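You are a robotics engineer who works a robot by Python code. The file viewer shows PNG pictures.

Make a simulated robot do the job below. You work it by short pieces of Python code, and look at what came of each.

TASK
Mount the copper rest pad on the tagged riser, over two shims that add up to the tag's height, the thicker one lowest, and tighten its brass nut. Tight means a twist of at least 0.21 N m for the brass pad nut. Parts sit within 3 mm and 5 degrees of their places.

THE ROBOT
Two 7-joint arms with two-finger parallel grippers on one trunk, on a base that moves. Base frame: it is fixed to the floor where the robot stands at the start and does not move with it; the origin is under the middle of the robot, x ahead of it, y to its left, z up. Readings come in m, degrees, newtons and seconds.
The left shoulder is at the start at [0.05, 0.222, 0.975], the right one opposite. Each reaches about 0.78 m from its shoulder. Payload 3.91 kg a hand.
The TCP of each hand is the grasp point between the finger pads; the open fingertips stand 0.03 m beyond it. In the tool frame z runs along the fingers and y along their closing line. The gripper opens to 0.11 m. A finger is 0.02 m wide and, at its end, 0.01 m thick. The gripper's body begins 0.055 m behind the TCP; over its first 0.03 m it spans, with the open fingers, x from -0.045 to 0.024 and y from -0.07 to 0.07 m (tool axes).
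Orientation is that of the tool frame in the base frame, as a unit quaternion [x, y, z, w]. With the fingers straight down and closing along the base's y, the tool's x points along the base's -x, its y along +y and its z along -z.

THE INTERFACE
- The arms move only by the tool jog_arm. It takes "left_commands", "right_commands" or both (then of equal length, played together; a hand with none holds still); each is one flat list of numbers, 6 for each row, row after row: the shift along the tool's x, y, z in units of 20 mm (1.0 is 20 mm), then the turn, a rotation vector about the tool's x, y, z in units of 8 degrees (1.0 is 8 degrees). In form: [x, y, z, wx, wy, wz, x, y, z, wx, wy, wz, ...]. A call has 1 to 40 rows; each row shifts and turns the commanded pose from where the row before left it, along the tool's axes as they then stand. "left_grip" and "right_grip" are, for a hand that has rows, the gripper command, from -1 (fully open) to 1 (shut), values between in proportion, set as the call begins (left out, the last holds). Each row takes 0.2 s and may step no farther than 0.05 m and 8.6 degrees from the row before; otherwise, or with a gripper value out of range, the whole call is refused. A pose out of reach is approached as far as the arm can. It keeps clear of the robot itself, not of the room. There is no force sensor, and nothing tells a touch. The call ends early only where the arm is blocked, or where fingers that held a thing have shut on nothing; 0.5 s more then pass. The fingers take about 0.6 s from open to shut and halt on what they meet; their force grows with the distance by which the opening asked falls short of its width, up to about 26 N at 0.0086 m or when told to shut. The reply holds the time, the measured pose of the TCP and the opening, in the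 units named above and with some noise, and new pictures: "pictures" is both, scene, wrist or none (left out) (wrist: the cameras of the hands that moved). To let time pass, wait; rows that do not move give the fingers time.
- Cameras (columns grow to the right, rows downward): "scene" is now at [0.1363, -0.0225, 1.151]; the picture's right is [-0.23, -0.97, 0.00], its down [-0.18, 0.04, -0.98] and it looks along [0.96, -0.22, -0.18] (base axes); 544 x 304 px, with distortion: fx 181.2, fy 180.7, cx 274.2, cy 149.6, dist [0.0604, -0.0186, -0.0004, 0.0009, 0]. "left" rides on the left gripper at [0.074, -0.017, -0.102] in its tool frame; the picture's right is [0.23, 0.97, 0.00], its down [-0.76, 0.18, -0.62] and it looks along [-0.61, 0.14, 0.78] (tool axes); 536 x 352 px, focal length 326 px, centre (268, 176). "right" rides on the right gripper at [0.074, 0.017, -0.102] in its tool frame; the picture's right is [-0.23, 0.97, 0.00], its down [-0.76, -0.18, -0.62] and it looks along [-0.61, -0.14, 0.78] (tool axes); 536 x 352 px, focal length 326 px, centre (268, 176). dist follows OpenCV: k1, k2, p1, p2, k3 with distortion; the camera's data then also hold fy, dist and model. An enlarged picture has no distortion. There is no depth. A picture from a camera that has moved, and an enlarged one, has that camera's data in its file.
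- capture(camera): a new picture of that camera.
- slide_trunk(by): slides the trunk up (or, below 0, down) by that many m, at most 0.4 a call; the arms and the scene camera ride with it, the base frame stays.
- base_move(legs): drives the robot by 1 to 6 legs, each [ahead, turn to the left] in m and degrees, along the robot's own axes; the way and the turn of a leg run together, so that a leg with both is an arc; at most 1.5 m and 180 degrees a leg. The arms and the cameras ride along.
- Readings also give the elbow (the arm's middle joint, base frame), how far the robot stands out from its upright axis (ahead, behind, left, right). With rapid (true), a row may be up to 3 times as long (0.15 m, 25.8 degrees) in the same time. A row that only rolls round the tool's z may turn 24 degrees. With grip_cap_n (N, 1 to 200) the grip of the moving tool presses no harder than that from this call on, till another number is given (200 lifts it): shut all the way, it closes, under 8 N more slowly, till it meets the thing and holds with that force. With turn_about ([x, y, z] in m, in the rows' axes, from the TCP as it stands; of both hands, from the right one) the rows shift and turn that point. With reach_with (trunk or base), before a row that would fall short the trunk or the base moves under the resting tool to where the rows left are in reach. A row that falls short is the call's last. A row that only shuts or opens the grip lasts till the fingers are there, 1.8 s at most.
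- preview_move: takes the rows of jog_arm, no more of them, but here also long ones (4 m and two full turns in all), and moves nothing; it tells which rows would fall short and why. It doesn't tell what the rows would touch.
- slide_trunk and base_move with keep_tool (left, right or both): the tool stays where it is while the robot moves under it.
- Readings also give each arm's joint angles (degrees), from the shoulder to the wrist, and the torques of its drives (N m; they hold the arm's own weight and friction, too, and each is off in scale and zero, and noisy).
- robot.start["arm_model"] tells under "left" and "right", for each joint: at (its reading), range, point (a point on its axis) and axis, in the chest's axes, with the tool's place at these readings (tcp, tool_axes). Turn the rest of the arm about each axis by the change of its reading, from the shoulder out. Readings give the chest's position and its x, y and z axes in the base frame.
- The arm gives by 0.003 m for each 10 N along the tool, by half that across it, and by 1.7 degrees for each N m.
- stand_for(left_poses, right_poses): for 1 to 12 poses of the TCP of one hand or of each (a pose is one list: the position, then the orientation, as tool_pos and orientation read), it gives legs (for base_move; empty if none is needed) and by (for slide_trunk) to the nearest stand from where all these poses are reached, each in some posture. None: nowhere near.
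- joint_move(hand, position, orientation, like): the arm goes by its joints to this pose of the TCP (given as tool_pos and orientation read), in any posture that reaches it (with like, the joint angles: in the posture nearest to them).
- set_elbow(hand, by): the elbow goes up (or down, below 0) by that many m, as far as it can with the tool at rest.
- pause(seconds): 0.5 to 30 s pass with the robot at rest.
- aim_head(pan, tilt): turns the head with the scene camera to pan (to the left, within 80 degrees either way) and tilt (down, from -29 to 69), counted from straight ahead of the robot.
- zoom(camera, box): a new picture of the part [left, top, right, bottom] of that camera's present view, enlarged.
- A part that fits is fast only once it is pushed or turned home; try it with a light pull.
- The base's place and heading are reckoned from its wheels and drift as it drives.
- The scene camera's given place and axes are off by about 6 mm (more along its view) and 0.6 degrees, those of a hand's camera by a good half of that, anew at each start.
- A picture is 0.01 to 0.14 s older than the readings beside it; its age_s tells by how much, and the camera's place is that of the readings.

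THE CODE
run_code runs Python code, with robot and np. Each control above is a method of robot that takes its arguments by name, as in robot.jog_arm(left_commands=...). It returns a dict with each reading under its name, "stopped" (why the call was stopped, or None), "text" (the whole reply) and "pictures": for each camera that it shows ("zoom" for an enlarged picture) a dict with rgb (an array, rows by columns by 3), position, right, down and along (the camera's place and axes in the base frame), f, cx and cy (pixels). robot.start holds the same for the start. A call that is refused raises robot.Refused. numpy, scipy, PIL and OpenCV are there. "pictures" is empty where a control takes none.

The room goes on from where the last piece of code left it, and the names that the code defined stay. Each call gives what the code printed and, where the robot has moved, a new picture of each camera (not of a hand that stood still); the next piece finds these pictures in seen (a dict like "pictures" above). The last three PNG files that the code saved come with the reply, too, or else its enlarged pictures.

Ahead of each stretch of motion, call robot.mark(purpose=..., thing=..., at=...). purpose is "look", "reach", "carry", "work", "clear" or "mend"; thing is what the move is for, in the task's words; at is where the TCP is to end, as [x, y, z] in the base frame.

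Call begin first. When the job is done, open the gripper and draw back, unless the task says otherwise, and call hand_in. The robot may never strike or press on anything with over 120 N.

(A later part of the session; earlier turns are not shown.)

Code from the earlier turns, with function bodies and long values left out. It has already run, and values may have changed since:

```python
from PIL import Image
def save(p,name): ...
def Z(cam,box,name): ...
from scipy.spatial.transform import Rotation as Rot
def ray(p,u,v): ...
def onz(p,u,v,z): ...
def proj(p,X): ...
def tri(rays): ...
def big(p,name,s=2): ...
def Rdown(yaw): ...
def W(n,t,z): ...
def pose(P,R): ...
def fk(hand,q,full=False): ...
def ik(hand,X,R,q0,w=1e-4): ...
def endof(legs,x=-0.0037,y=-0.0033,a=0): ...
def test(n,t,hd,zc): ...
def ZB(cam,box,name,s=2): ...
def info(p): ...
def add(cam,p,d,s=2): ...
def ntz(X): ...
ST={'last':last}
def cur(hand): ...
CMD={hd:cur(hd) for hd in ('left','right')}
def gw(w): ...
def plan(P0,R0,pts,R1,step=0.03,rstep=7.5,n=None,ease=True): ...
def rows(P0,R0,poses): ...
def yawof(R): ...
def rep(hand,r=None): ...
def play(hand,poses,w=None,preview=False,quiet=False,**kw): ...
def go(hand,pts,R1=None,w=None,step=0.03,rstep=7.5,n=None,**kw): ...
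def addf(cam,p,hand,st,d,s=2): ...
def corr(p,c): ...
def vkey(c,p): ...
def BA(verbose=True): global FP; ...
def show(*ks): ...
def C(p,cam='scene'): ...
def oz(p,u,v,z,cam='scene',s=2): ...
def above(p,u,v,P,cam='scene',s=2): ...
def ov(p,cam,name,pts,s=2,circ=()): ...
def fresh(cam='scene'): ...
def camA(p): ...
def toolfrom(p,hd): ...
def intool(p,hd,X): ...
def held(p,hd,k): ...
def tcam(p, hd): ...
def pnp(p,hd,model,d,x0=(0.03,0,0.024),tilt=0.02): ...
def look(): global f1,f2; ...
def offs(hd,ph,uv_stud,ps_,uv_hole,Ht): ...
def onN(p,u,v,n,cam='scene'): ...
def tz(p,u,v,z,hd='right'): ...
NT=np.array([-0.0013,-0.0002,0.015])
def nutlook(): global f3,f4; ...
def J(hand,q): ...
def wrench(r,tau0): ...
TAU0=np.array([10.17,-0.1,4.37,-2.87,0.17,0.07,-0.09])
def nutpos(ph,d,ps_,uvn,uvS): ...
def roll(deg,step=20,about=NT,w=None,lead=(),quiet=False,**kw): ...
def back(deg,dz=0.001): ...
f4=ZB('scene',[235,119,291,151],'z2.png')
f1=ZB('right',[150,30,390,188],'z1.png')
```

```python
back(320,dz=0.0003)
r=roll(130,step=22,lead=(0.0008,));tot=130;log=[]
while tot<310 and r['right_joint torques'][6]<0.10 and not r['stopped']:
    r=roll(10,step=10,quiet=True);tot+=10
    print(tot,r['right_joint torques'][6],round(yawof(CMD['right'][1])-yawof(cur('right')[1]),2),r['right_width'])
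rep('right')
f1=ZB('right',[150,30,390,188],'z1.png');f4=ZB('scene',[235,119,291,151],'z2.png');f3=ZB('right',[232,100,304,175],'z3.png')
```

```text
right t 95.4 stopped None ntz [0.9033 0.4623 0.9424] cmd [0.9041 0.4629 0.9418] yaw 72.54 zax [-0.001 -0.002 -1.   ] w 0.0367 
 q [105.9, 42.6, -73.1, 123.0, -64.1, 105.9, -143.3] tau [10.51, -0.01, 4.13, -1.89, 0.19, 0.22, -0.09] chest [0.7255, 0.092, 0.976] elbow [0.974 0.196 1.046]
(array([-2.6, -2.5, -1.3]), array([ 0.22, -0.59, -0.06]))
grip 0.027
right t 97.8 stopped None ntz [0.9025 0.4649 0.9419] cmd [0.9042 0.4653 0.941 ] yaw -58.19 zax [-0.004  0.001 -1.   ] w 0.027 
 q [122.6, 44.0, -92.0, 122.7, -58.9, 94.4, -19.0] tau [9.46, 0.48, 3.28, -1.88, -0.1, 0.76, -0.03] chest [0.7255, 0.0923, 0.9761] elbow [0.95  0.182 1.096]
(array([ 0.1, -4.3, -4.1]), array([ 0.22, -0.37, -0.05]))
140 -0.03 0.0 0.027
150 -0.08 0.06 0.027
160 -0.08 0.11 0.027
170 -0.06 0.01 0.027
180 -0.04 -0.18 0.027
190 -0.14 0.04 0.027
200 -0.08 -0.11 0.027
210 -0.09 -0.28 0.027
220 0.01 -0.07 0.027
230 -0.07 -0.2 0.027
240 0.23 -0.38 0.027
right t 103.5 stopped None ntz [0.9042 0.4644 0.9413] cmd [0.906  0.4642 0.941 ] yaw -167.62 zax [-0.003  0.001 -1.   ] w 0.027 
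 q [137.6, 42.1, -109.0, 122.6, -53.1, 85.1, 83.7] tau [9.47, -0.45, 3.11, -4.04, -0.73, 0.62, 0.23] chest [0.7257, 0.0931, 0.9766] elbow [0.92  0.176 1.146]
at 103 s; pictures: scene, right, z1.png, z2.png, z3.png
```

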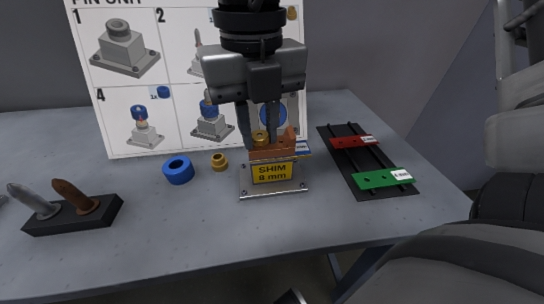

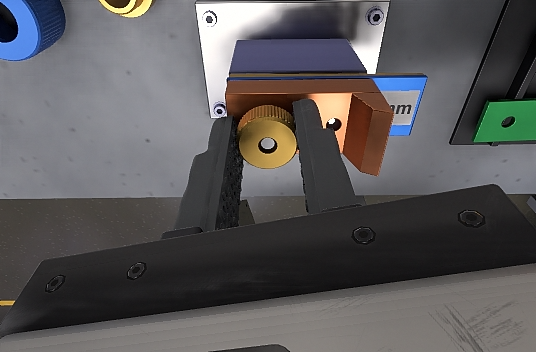

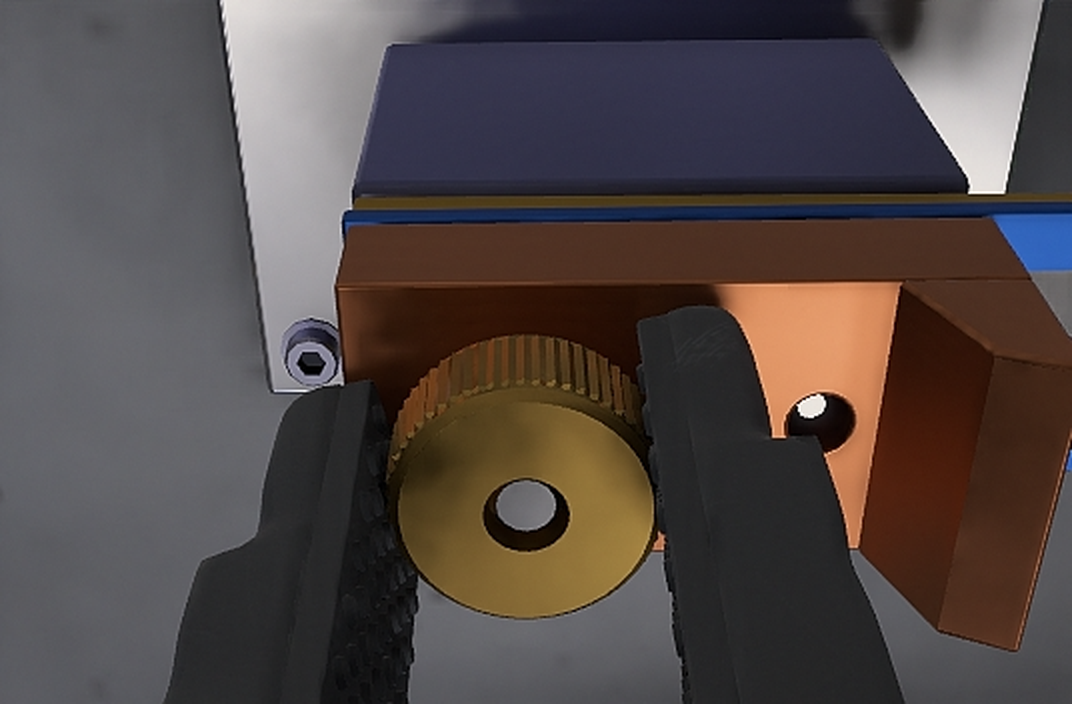

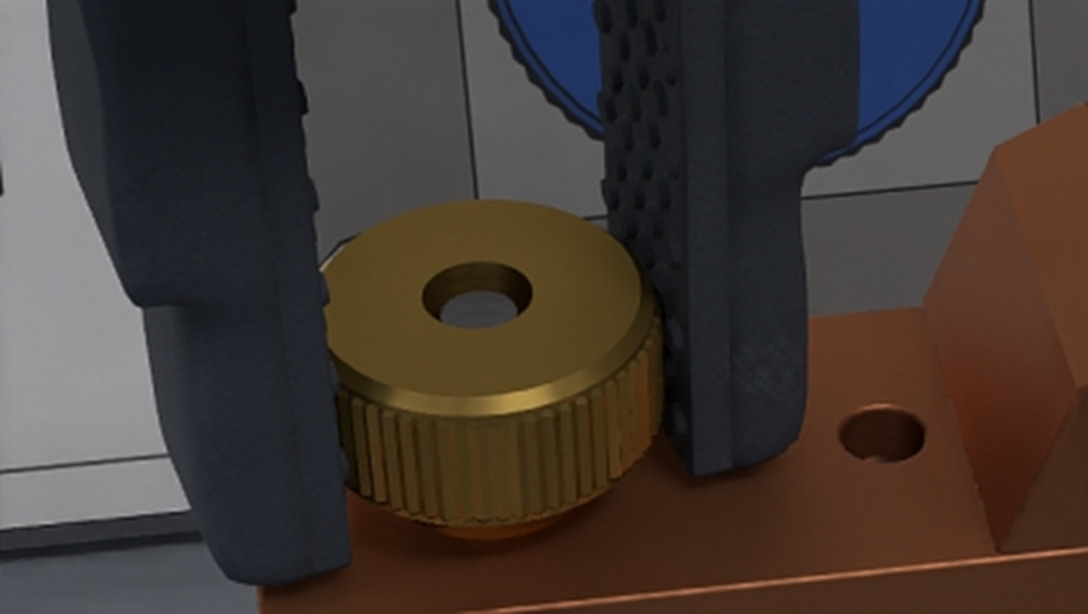

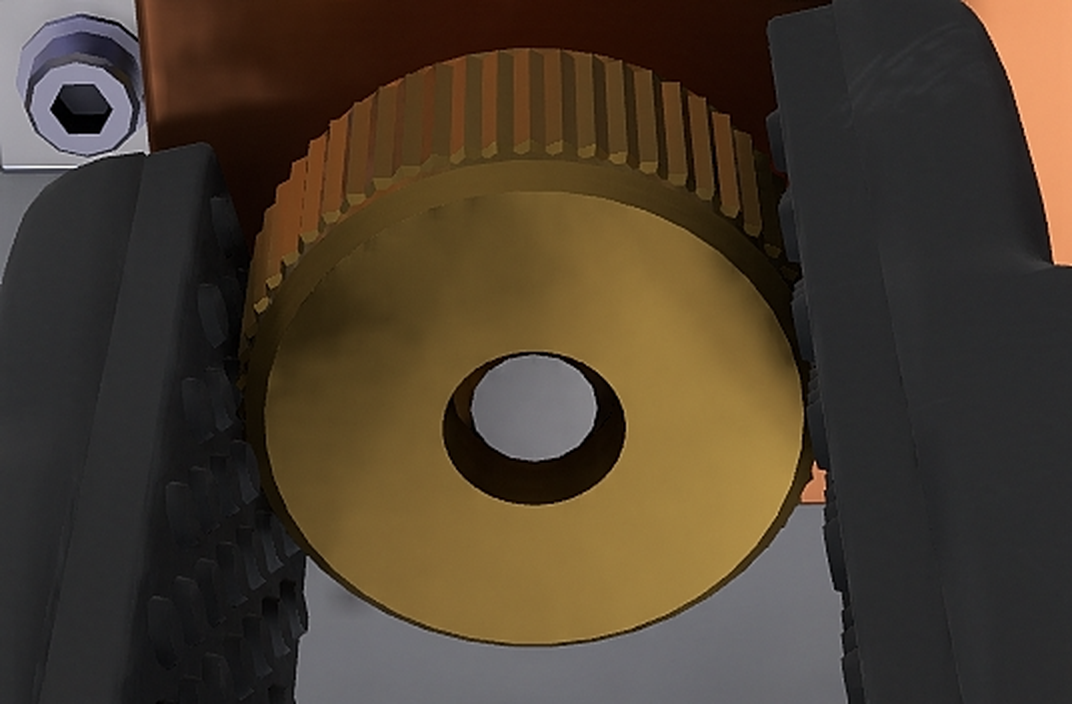

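```python
r=roll(4,step=4)
f3=ZB('right',[232,100,304,175],'z3.png');f4=ZB('scene',[235,119,291,151],'z2.png')
r=robot.pause(seconds=0.5);print(r['right_joint torques']);ST['last']=r
```

```text
right t 104.2 stopped None ntz [0.9043 0.4643 0.9413] cmd [0.906  0.4641 0.941 ] yaw -171.60 zax [-0.003  0.001 -1.   ] w 0.0269 
 q [138.1, 42.1, -109.5, 122.7, -53.0, 84.6, 87.6] tau [8.59, -1.12, 2.91, -2.62, -0.28, 0.33, 0.16] chest [0.7256, 0.093, 0.9767] elbow [0.92  0.175 1.145]
(array([ 2.1,  3.9, -5.1]), array([-0.92, -0.06, -0.22]))
[8.49, -0.52, 3.15, -2.96, -0.29, 0.32, 0.1]
at 105 s; pictures: scene, right, z3.png, z2.png
```

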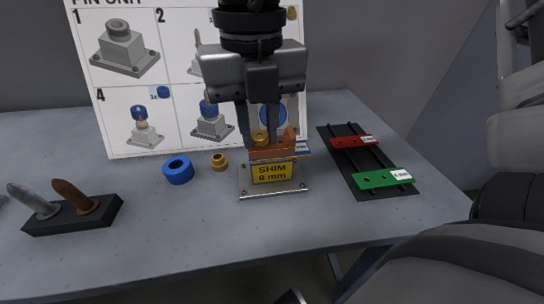

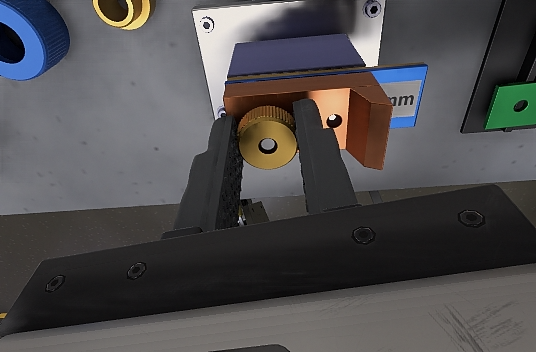

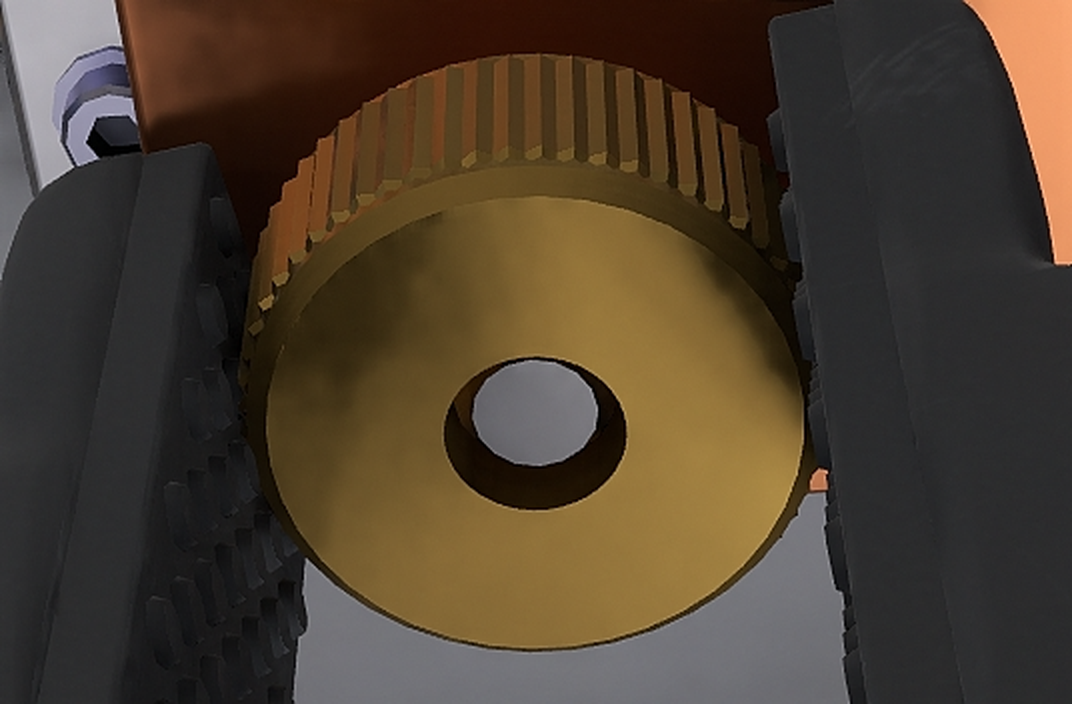

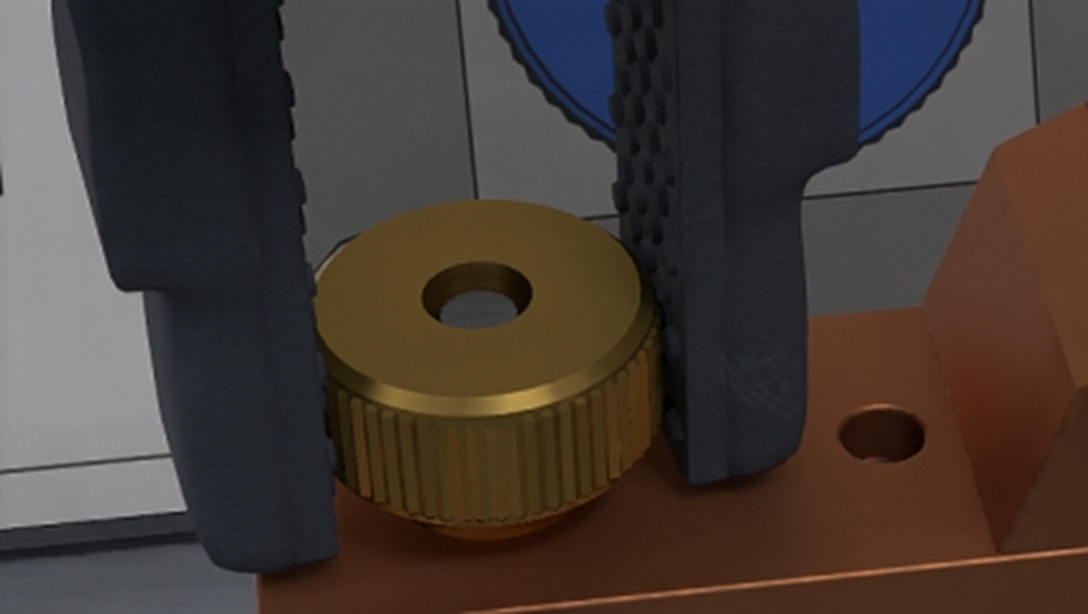

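```python
fA=f4
for zn in (0.0145,0.0155): print(tz(f3,535,433,zn))
r=roll(24,step=8,w=0.0,grip_cap_n=200)
f3=ZB('right',[232,100,304,175],'z3.png');f4=ZB('scene',[235,119,291,151],'z2.png')
for i in range(3):
    r=robot.pause(seconds=0.5);print(r['t'],r['right_joint torques'],r['right_joint angles'][6]);ST['last']=r
Image.fromarray(np.vstack([fA['rgb'][170:280,140:350],f4['rgb'][170:280,140:350]])).resize((840,880),Image.LANCZOS).save('z1.png')
```

```text
[-0.00102636 -0.00040184  0.0145    ]
[-0.00166736 -0.00054645  0.0155    ]
right t 105.6 stopped None ntz [0.9052 0.4634 0.9408] cmd [0.9059 0.4635 0.941 ] yaw 164.76 zax [-0.003  0.004 -1.   ] w 0.0265 
 q [142.2, 41.1, -114.0, 122.8, -50.9, 82.1, 109.0] tau [9.28, -0.5, 2.85, -3.61, -0.13, 0.83, 0.29] chest [0.7256, 0.0927, 0.9744] elbow [0.91  0.176 1.157]
(array([ 4.4,  2.5, -0.9]), array([-1.23,  0.42, -0.39]))
106.1 [8.88, -0.31, 2.89, -3.34, -0.27, 0.9, 0.24] 109.1
106.6 [8.58, -0.71, 3.01, -3.86, -0.12, 1.18, 0.13] 109.2
107.1 [8.72, -0.84, 3.07, -3.86, -0.08, 1.19, 0.1] 109.2
at 107 s; pictures: scene, right, z3.png, z2.png, z1.png
```

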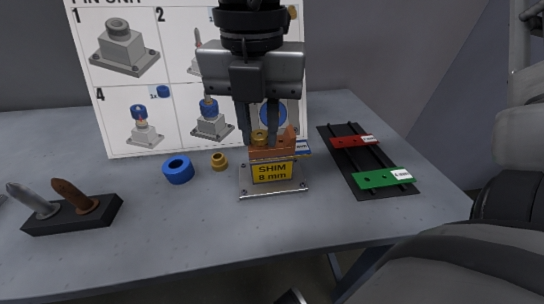

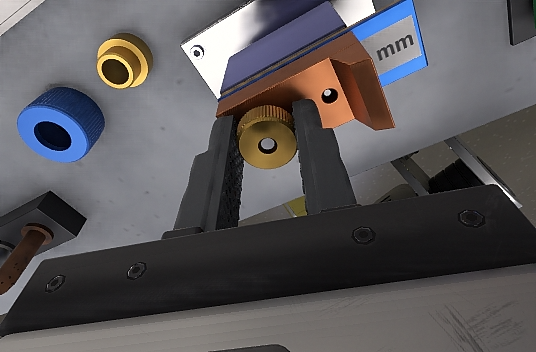

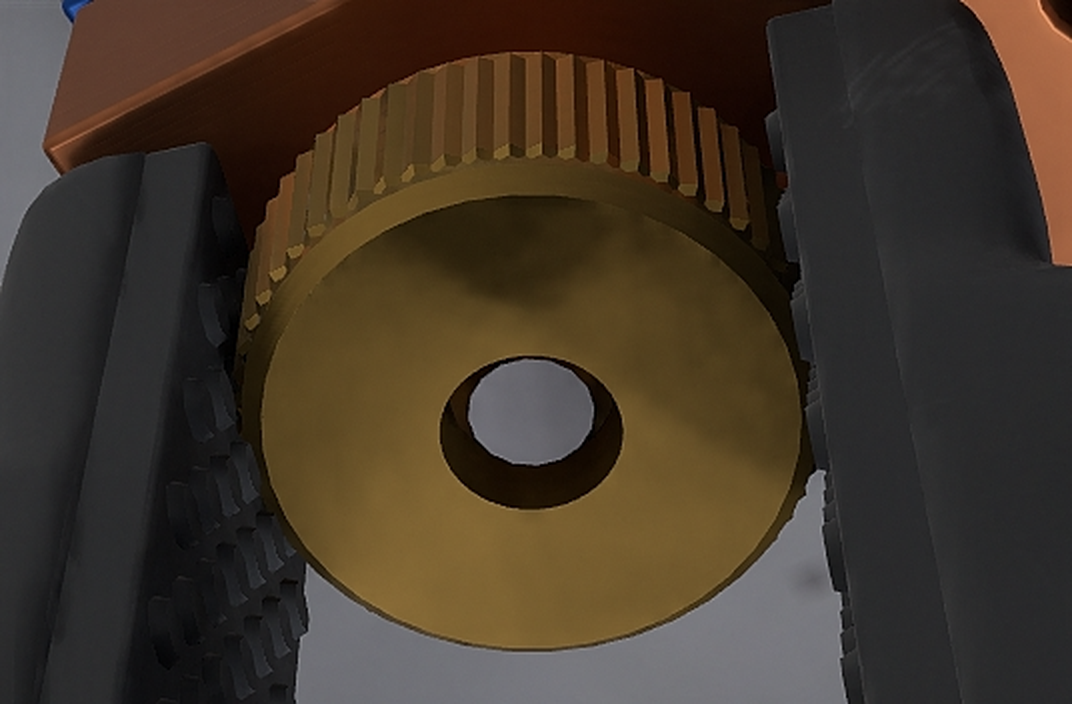

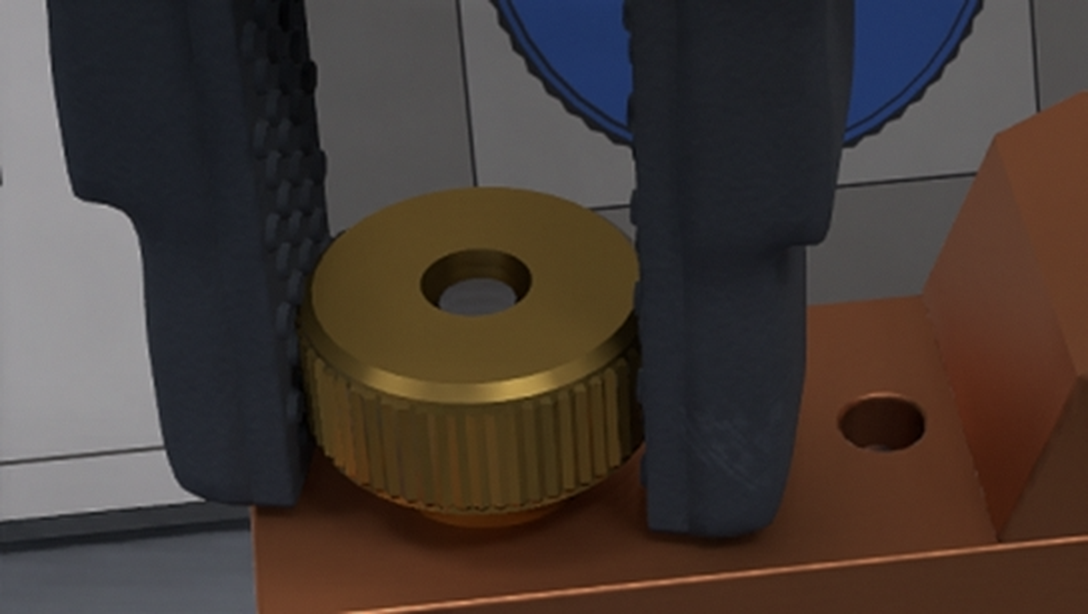

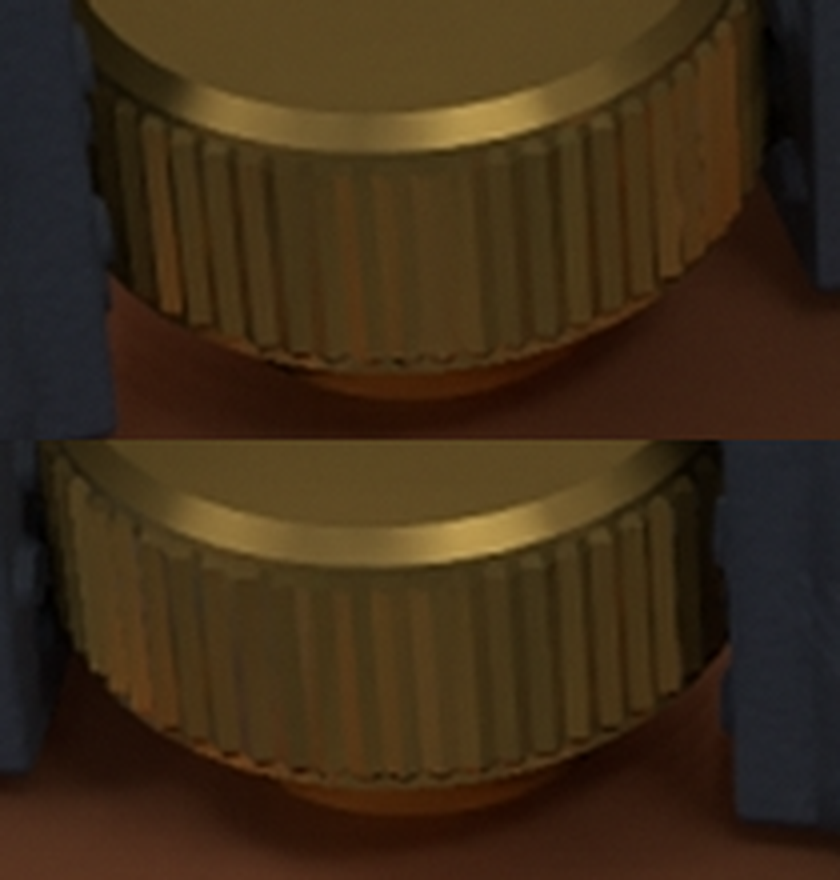

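```python
P,R=CMD['right'];tb=np.array(ST['last']['right_joint torques'])
robot.mark(purpose='work',thing='brass pad nut',at=(P+[0,0,0.003]).tolist())
r=play('right',[(P+[0,0,0.0015],R),(P+[0,0,0.003],R)]);print(wrench(r,tb))
f4=ZB('scene',[235,119,291,151],'z2.png')
```

```text
right t 107.6 stopped None ntz [0.9053 0.4635 0.9408] cmd [0.9059 0.4635 0.944 ] yaw 164.65 zax [-0.004  0.001 -1.   ] w 0.0265 
 q [142.3, 41.0, -114.0, 122.7, -50.8, 82.1, 109.3] tau [11.37, 0.83, 4.62, -4.64, -0.31, 1.11, 0.15] chest [0.7259, 0.0926, 0.9743] elbow [0.91  0.176 1.157]
(array([-1.7, -6.4,  6.4]), array([ 1.26, -0.6 , -0.09]))
at 108 s; pictures: scene, z2.png
```

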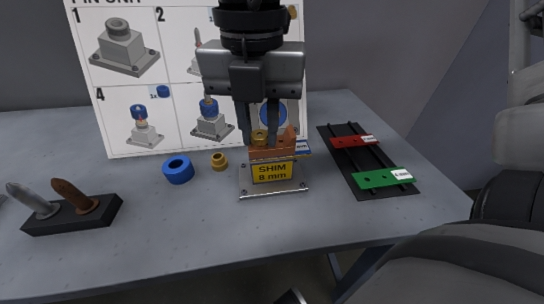

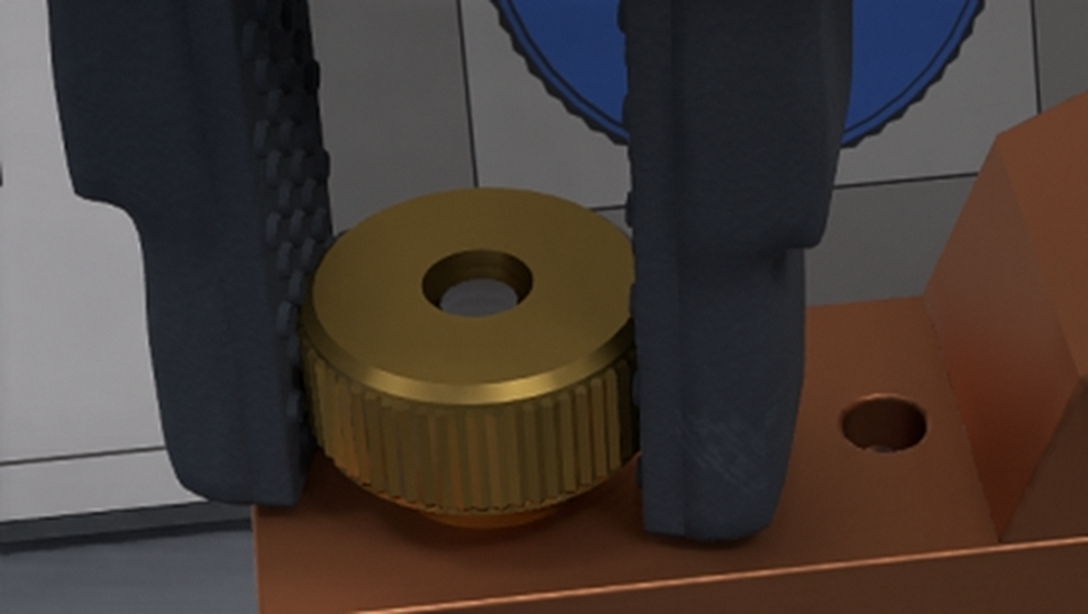

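```python
robot.mark(purpose='clear',thing='brass pad nut',at=W(0.92,0.42,1.06).tolist())
r=play('right',[CMD['right']],w=0.04)
if r['right_width']>0.035:
    r=go('right',[W(0.9059,0.4635,0.99)],step=0.016)
    r=go('right',[W(0.92,0.42,1.06)],w=0.11,step=0.025)
h1=ZB('scene',[222,122,332,184],'z1.png');h2=ZB('scene',[0,60,440,304],'z2.png')
```

```text
right t 108.3 stopped None ntz [0.9051 0.4623 0.945 ] cmd [0.9059 0.4635 0.944 ] yaw 163.99 zax [-0.003  0.004 -1.   ] w 0.0405 
 q [142.6, 41.2, -113.9, 122.4, -50.5, 82.7, 109.4] tau [8.92, -1.52, 3.87, -3.59, 0.12, 0.18, -0.07] chest [0.7256, 0.0924, 0.9745] elbow [0.905 0.172 1.157]
right t 109.5 stopped None ntz [0.9043 0.462  0.9896] cmd [0.9059 0.4635 0.99  ] yaw 164.04 zax [-0.004  0.001 -1.   ] w 0.0405 
 q [145.5, 40.4, -110.4, 116.3, -45.6, 89.4, 107.3] tau [8.51, -1.59, 3.72, -3.69, 0.08, 0.18, -0.1] chest [0.7256, 0.0925, 0.9744] elbow [0.9   0.176 1.169]
right t 111.2 stopped None ntz [0.919  0.4186 1.0605] cmd [0.92 0.42 1.06] yaw 164.04 zax [-0.004  0.001 -1.   ] w 0.1095 
 q [151.5, 45.2, -108.7, 107.5, -41.8, 103.2, 100.2] tau [7.36, -2.55, 3.33, -3.8, 0.0, 0.2, -0.12] chest [0.7268, 0.092, 0.9766] elbow [0.879 0.142 1.169]
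at 111 s; pictures: scene, right, z1.png, z2.png
```

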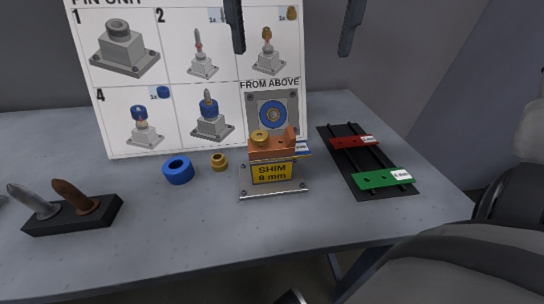

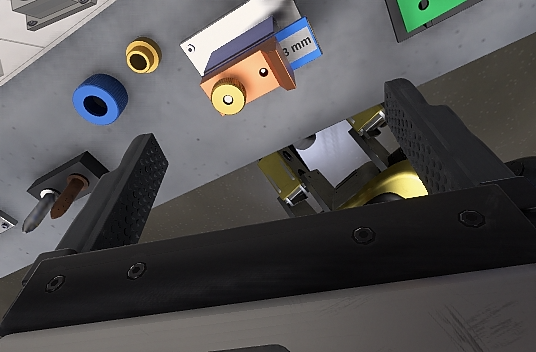

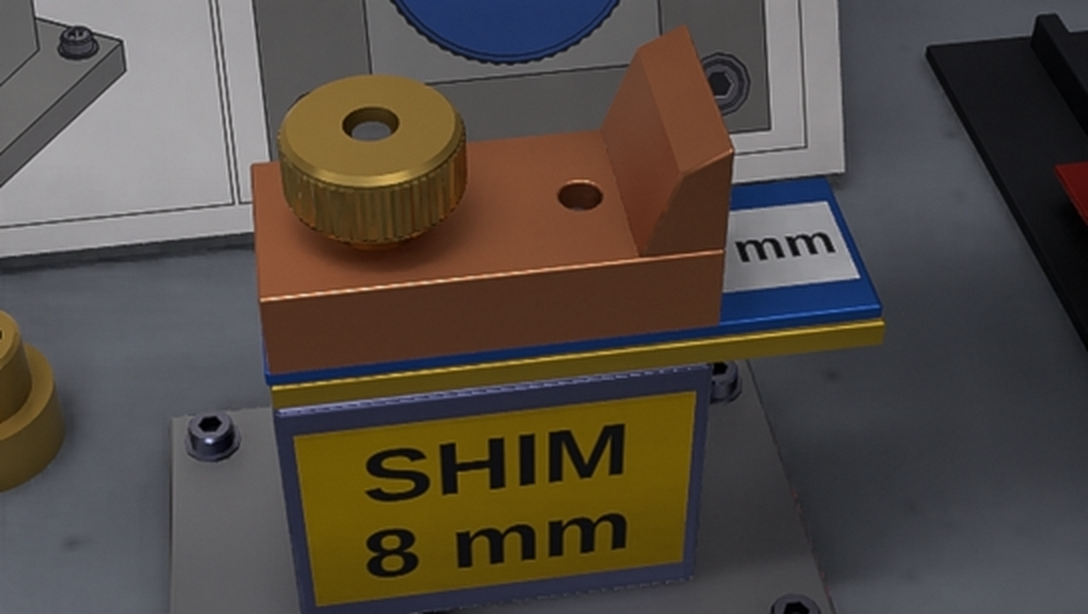

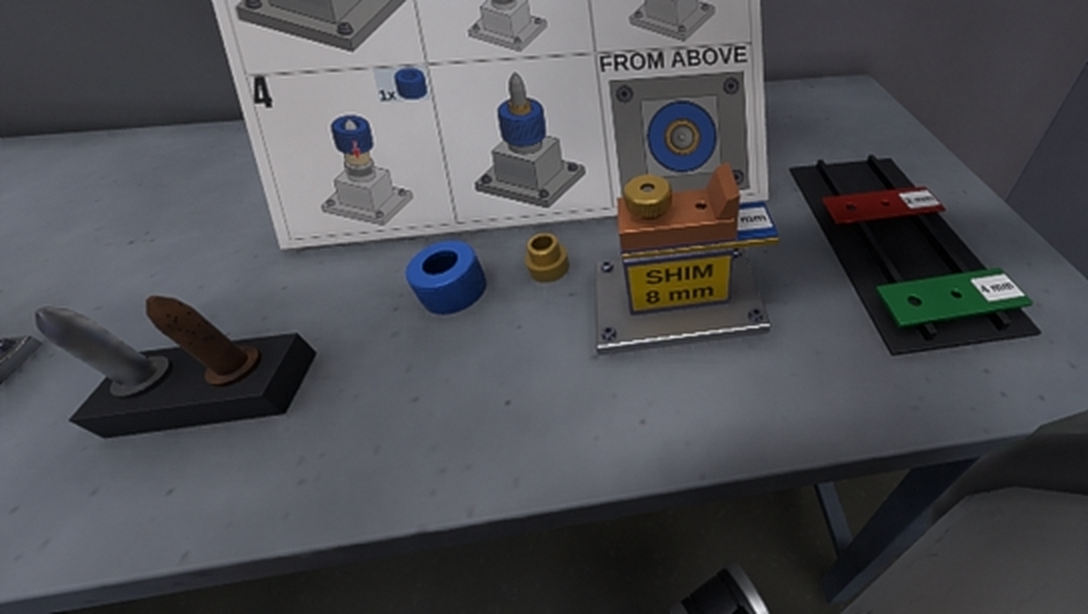

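Request:
hand_in()

```text
Handed in.
```

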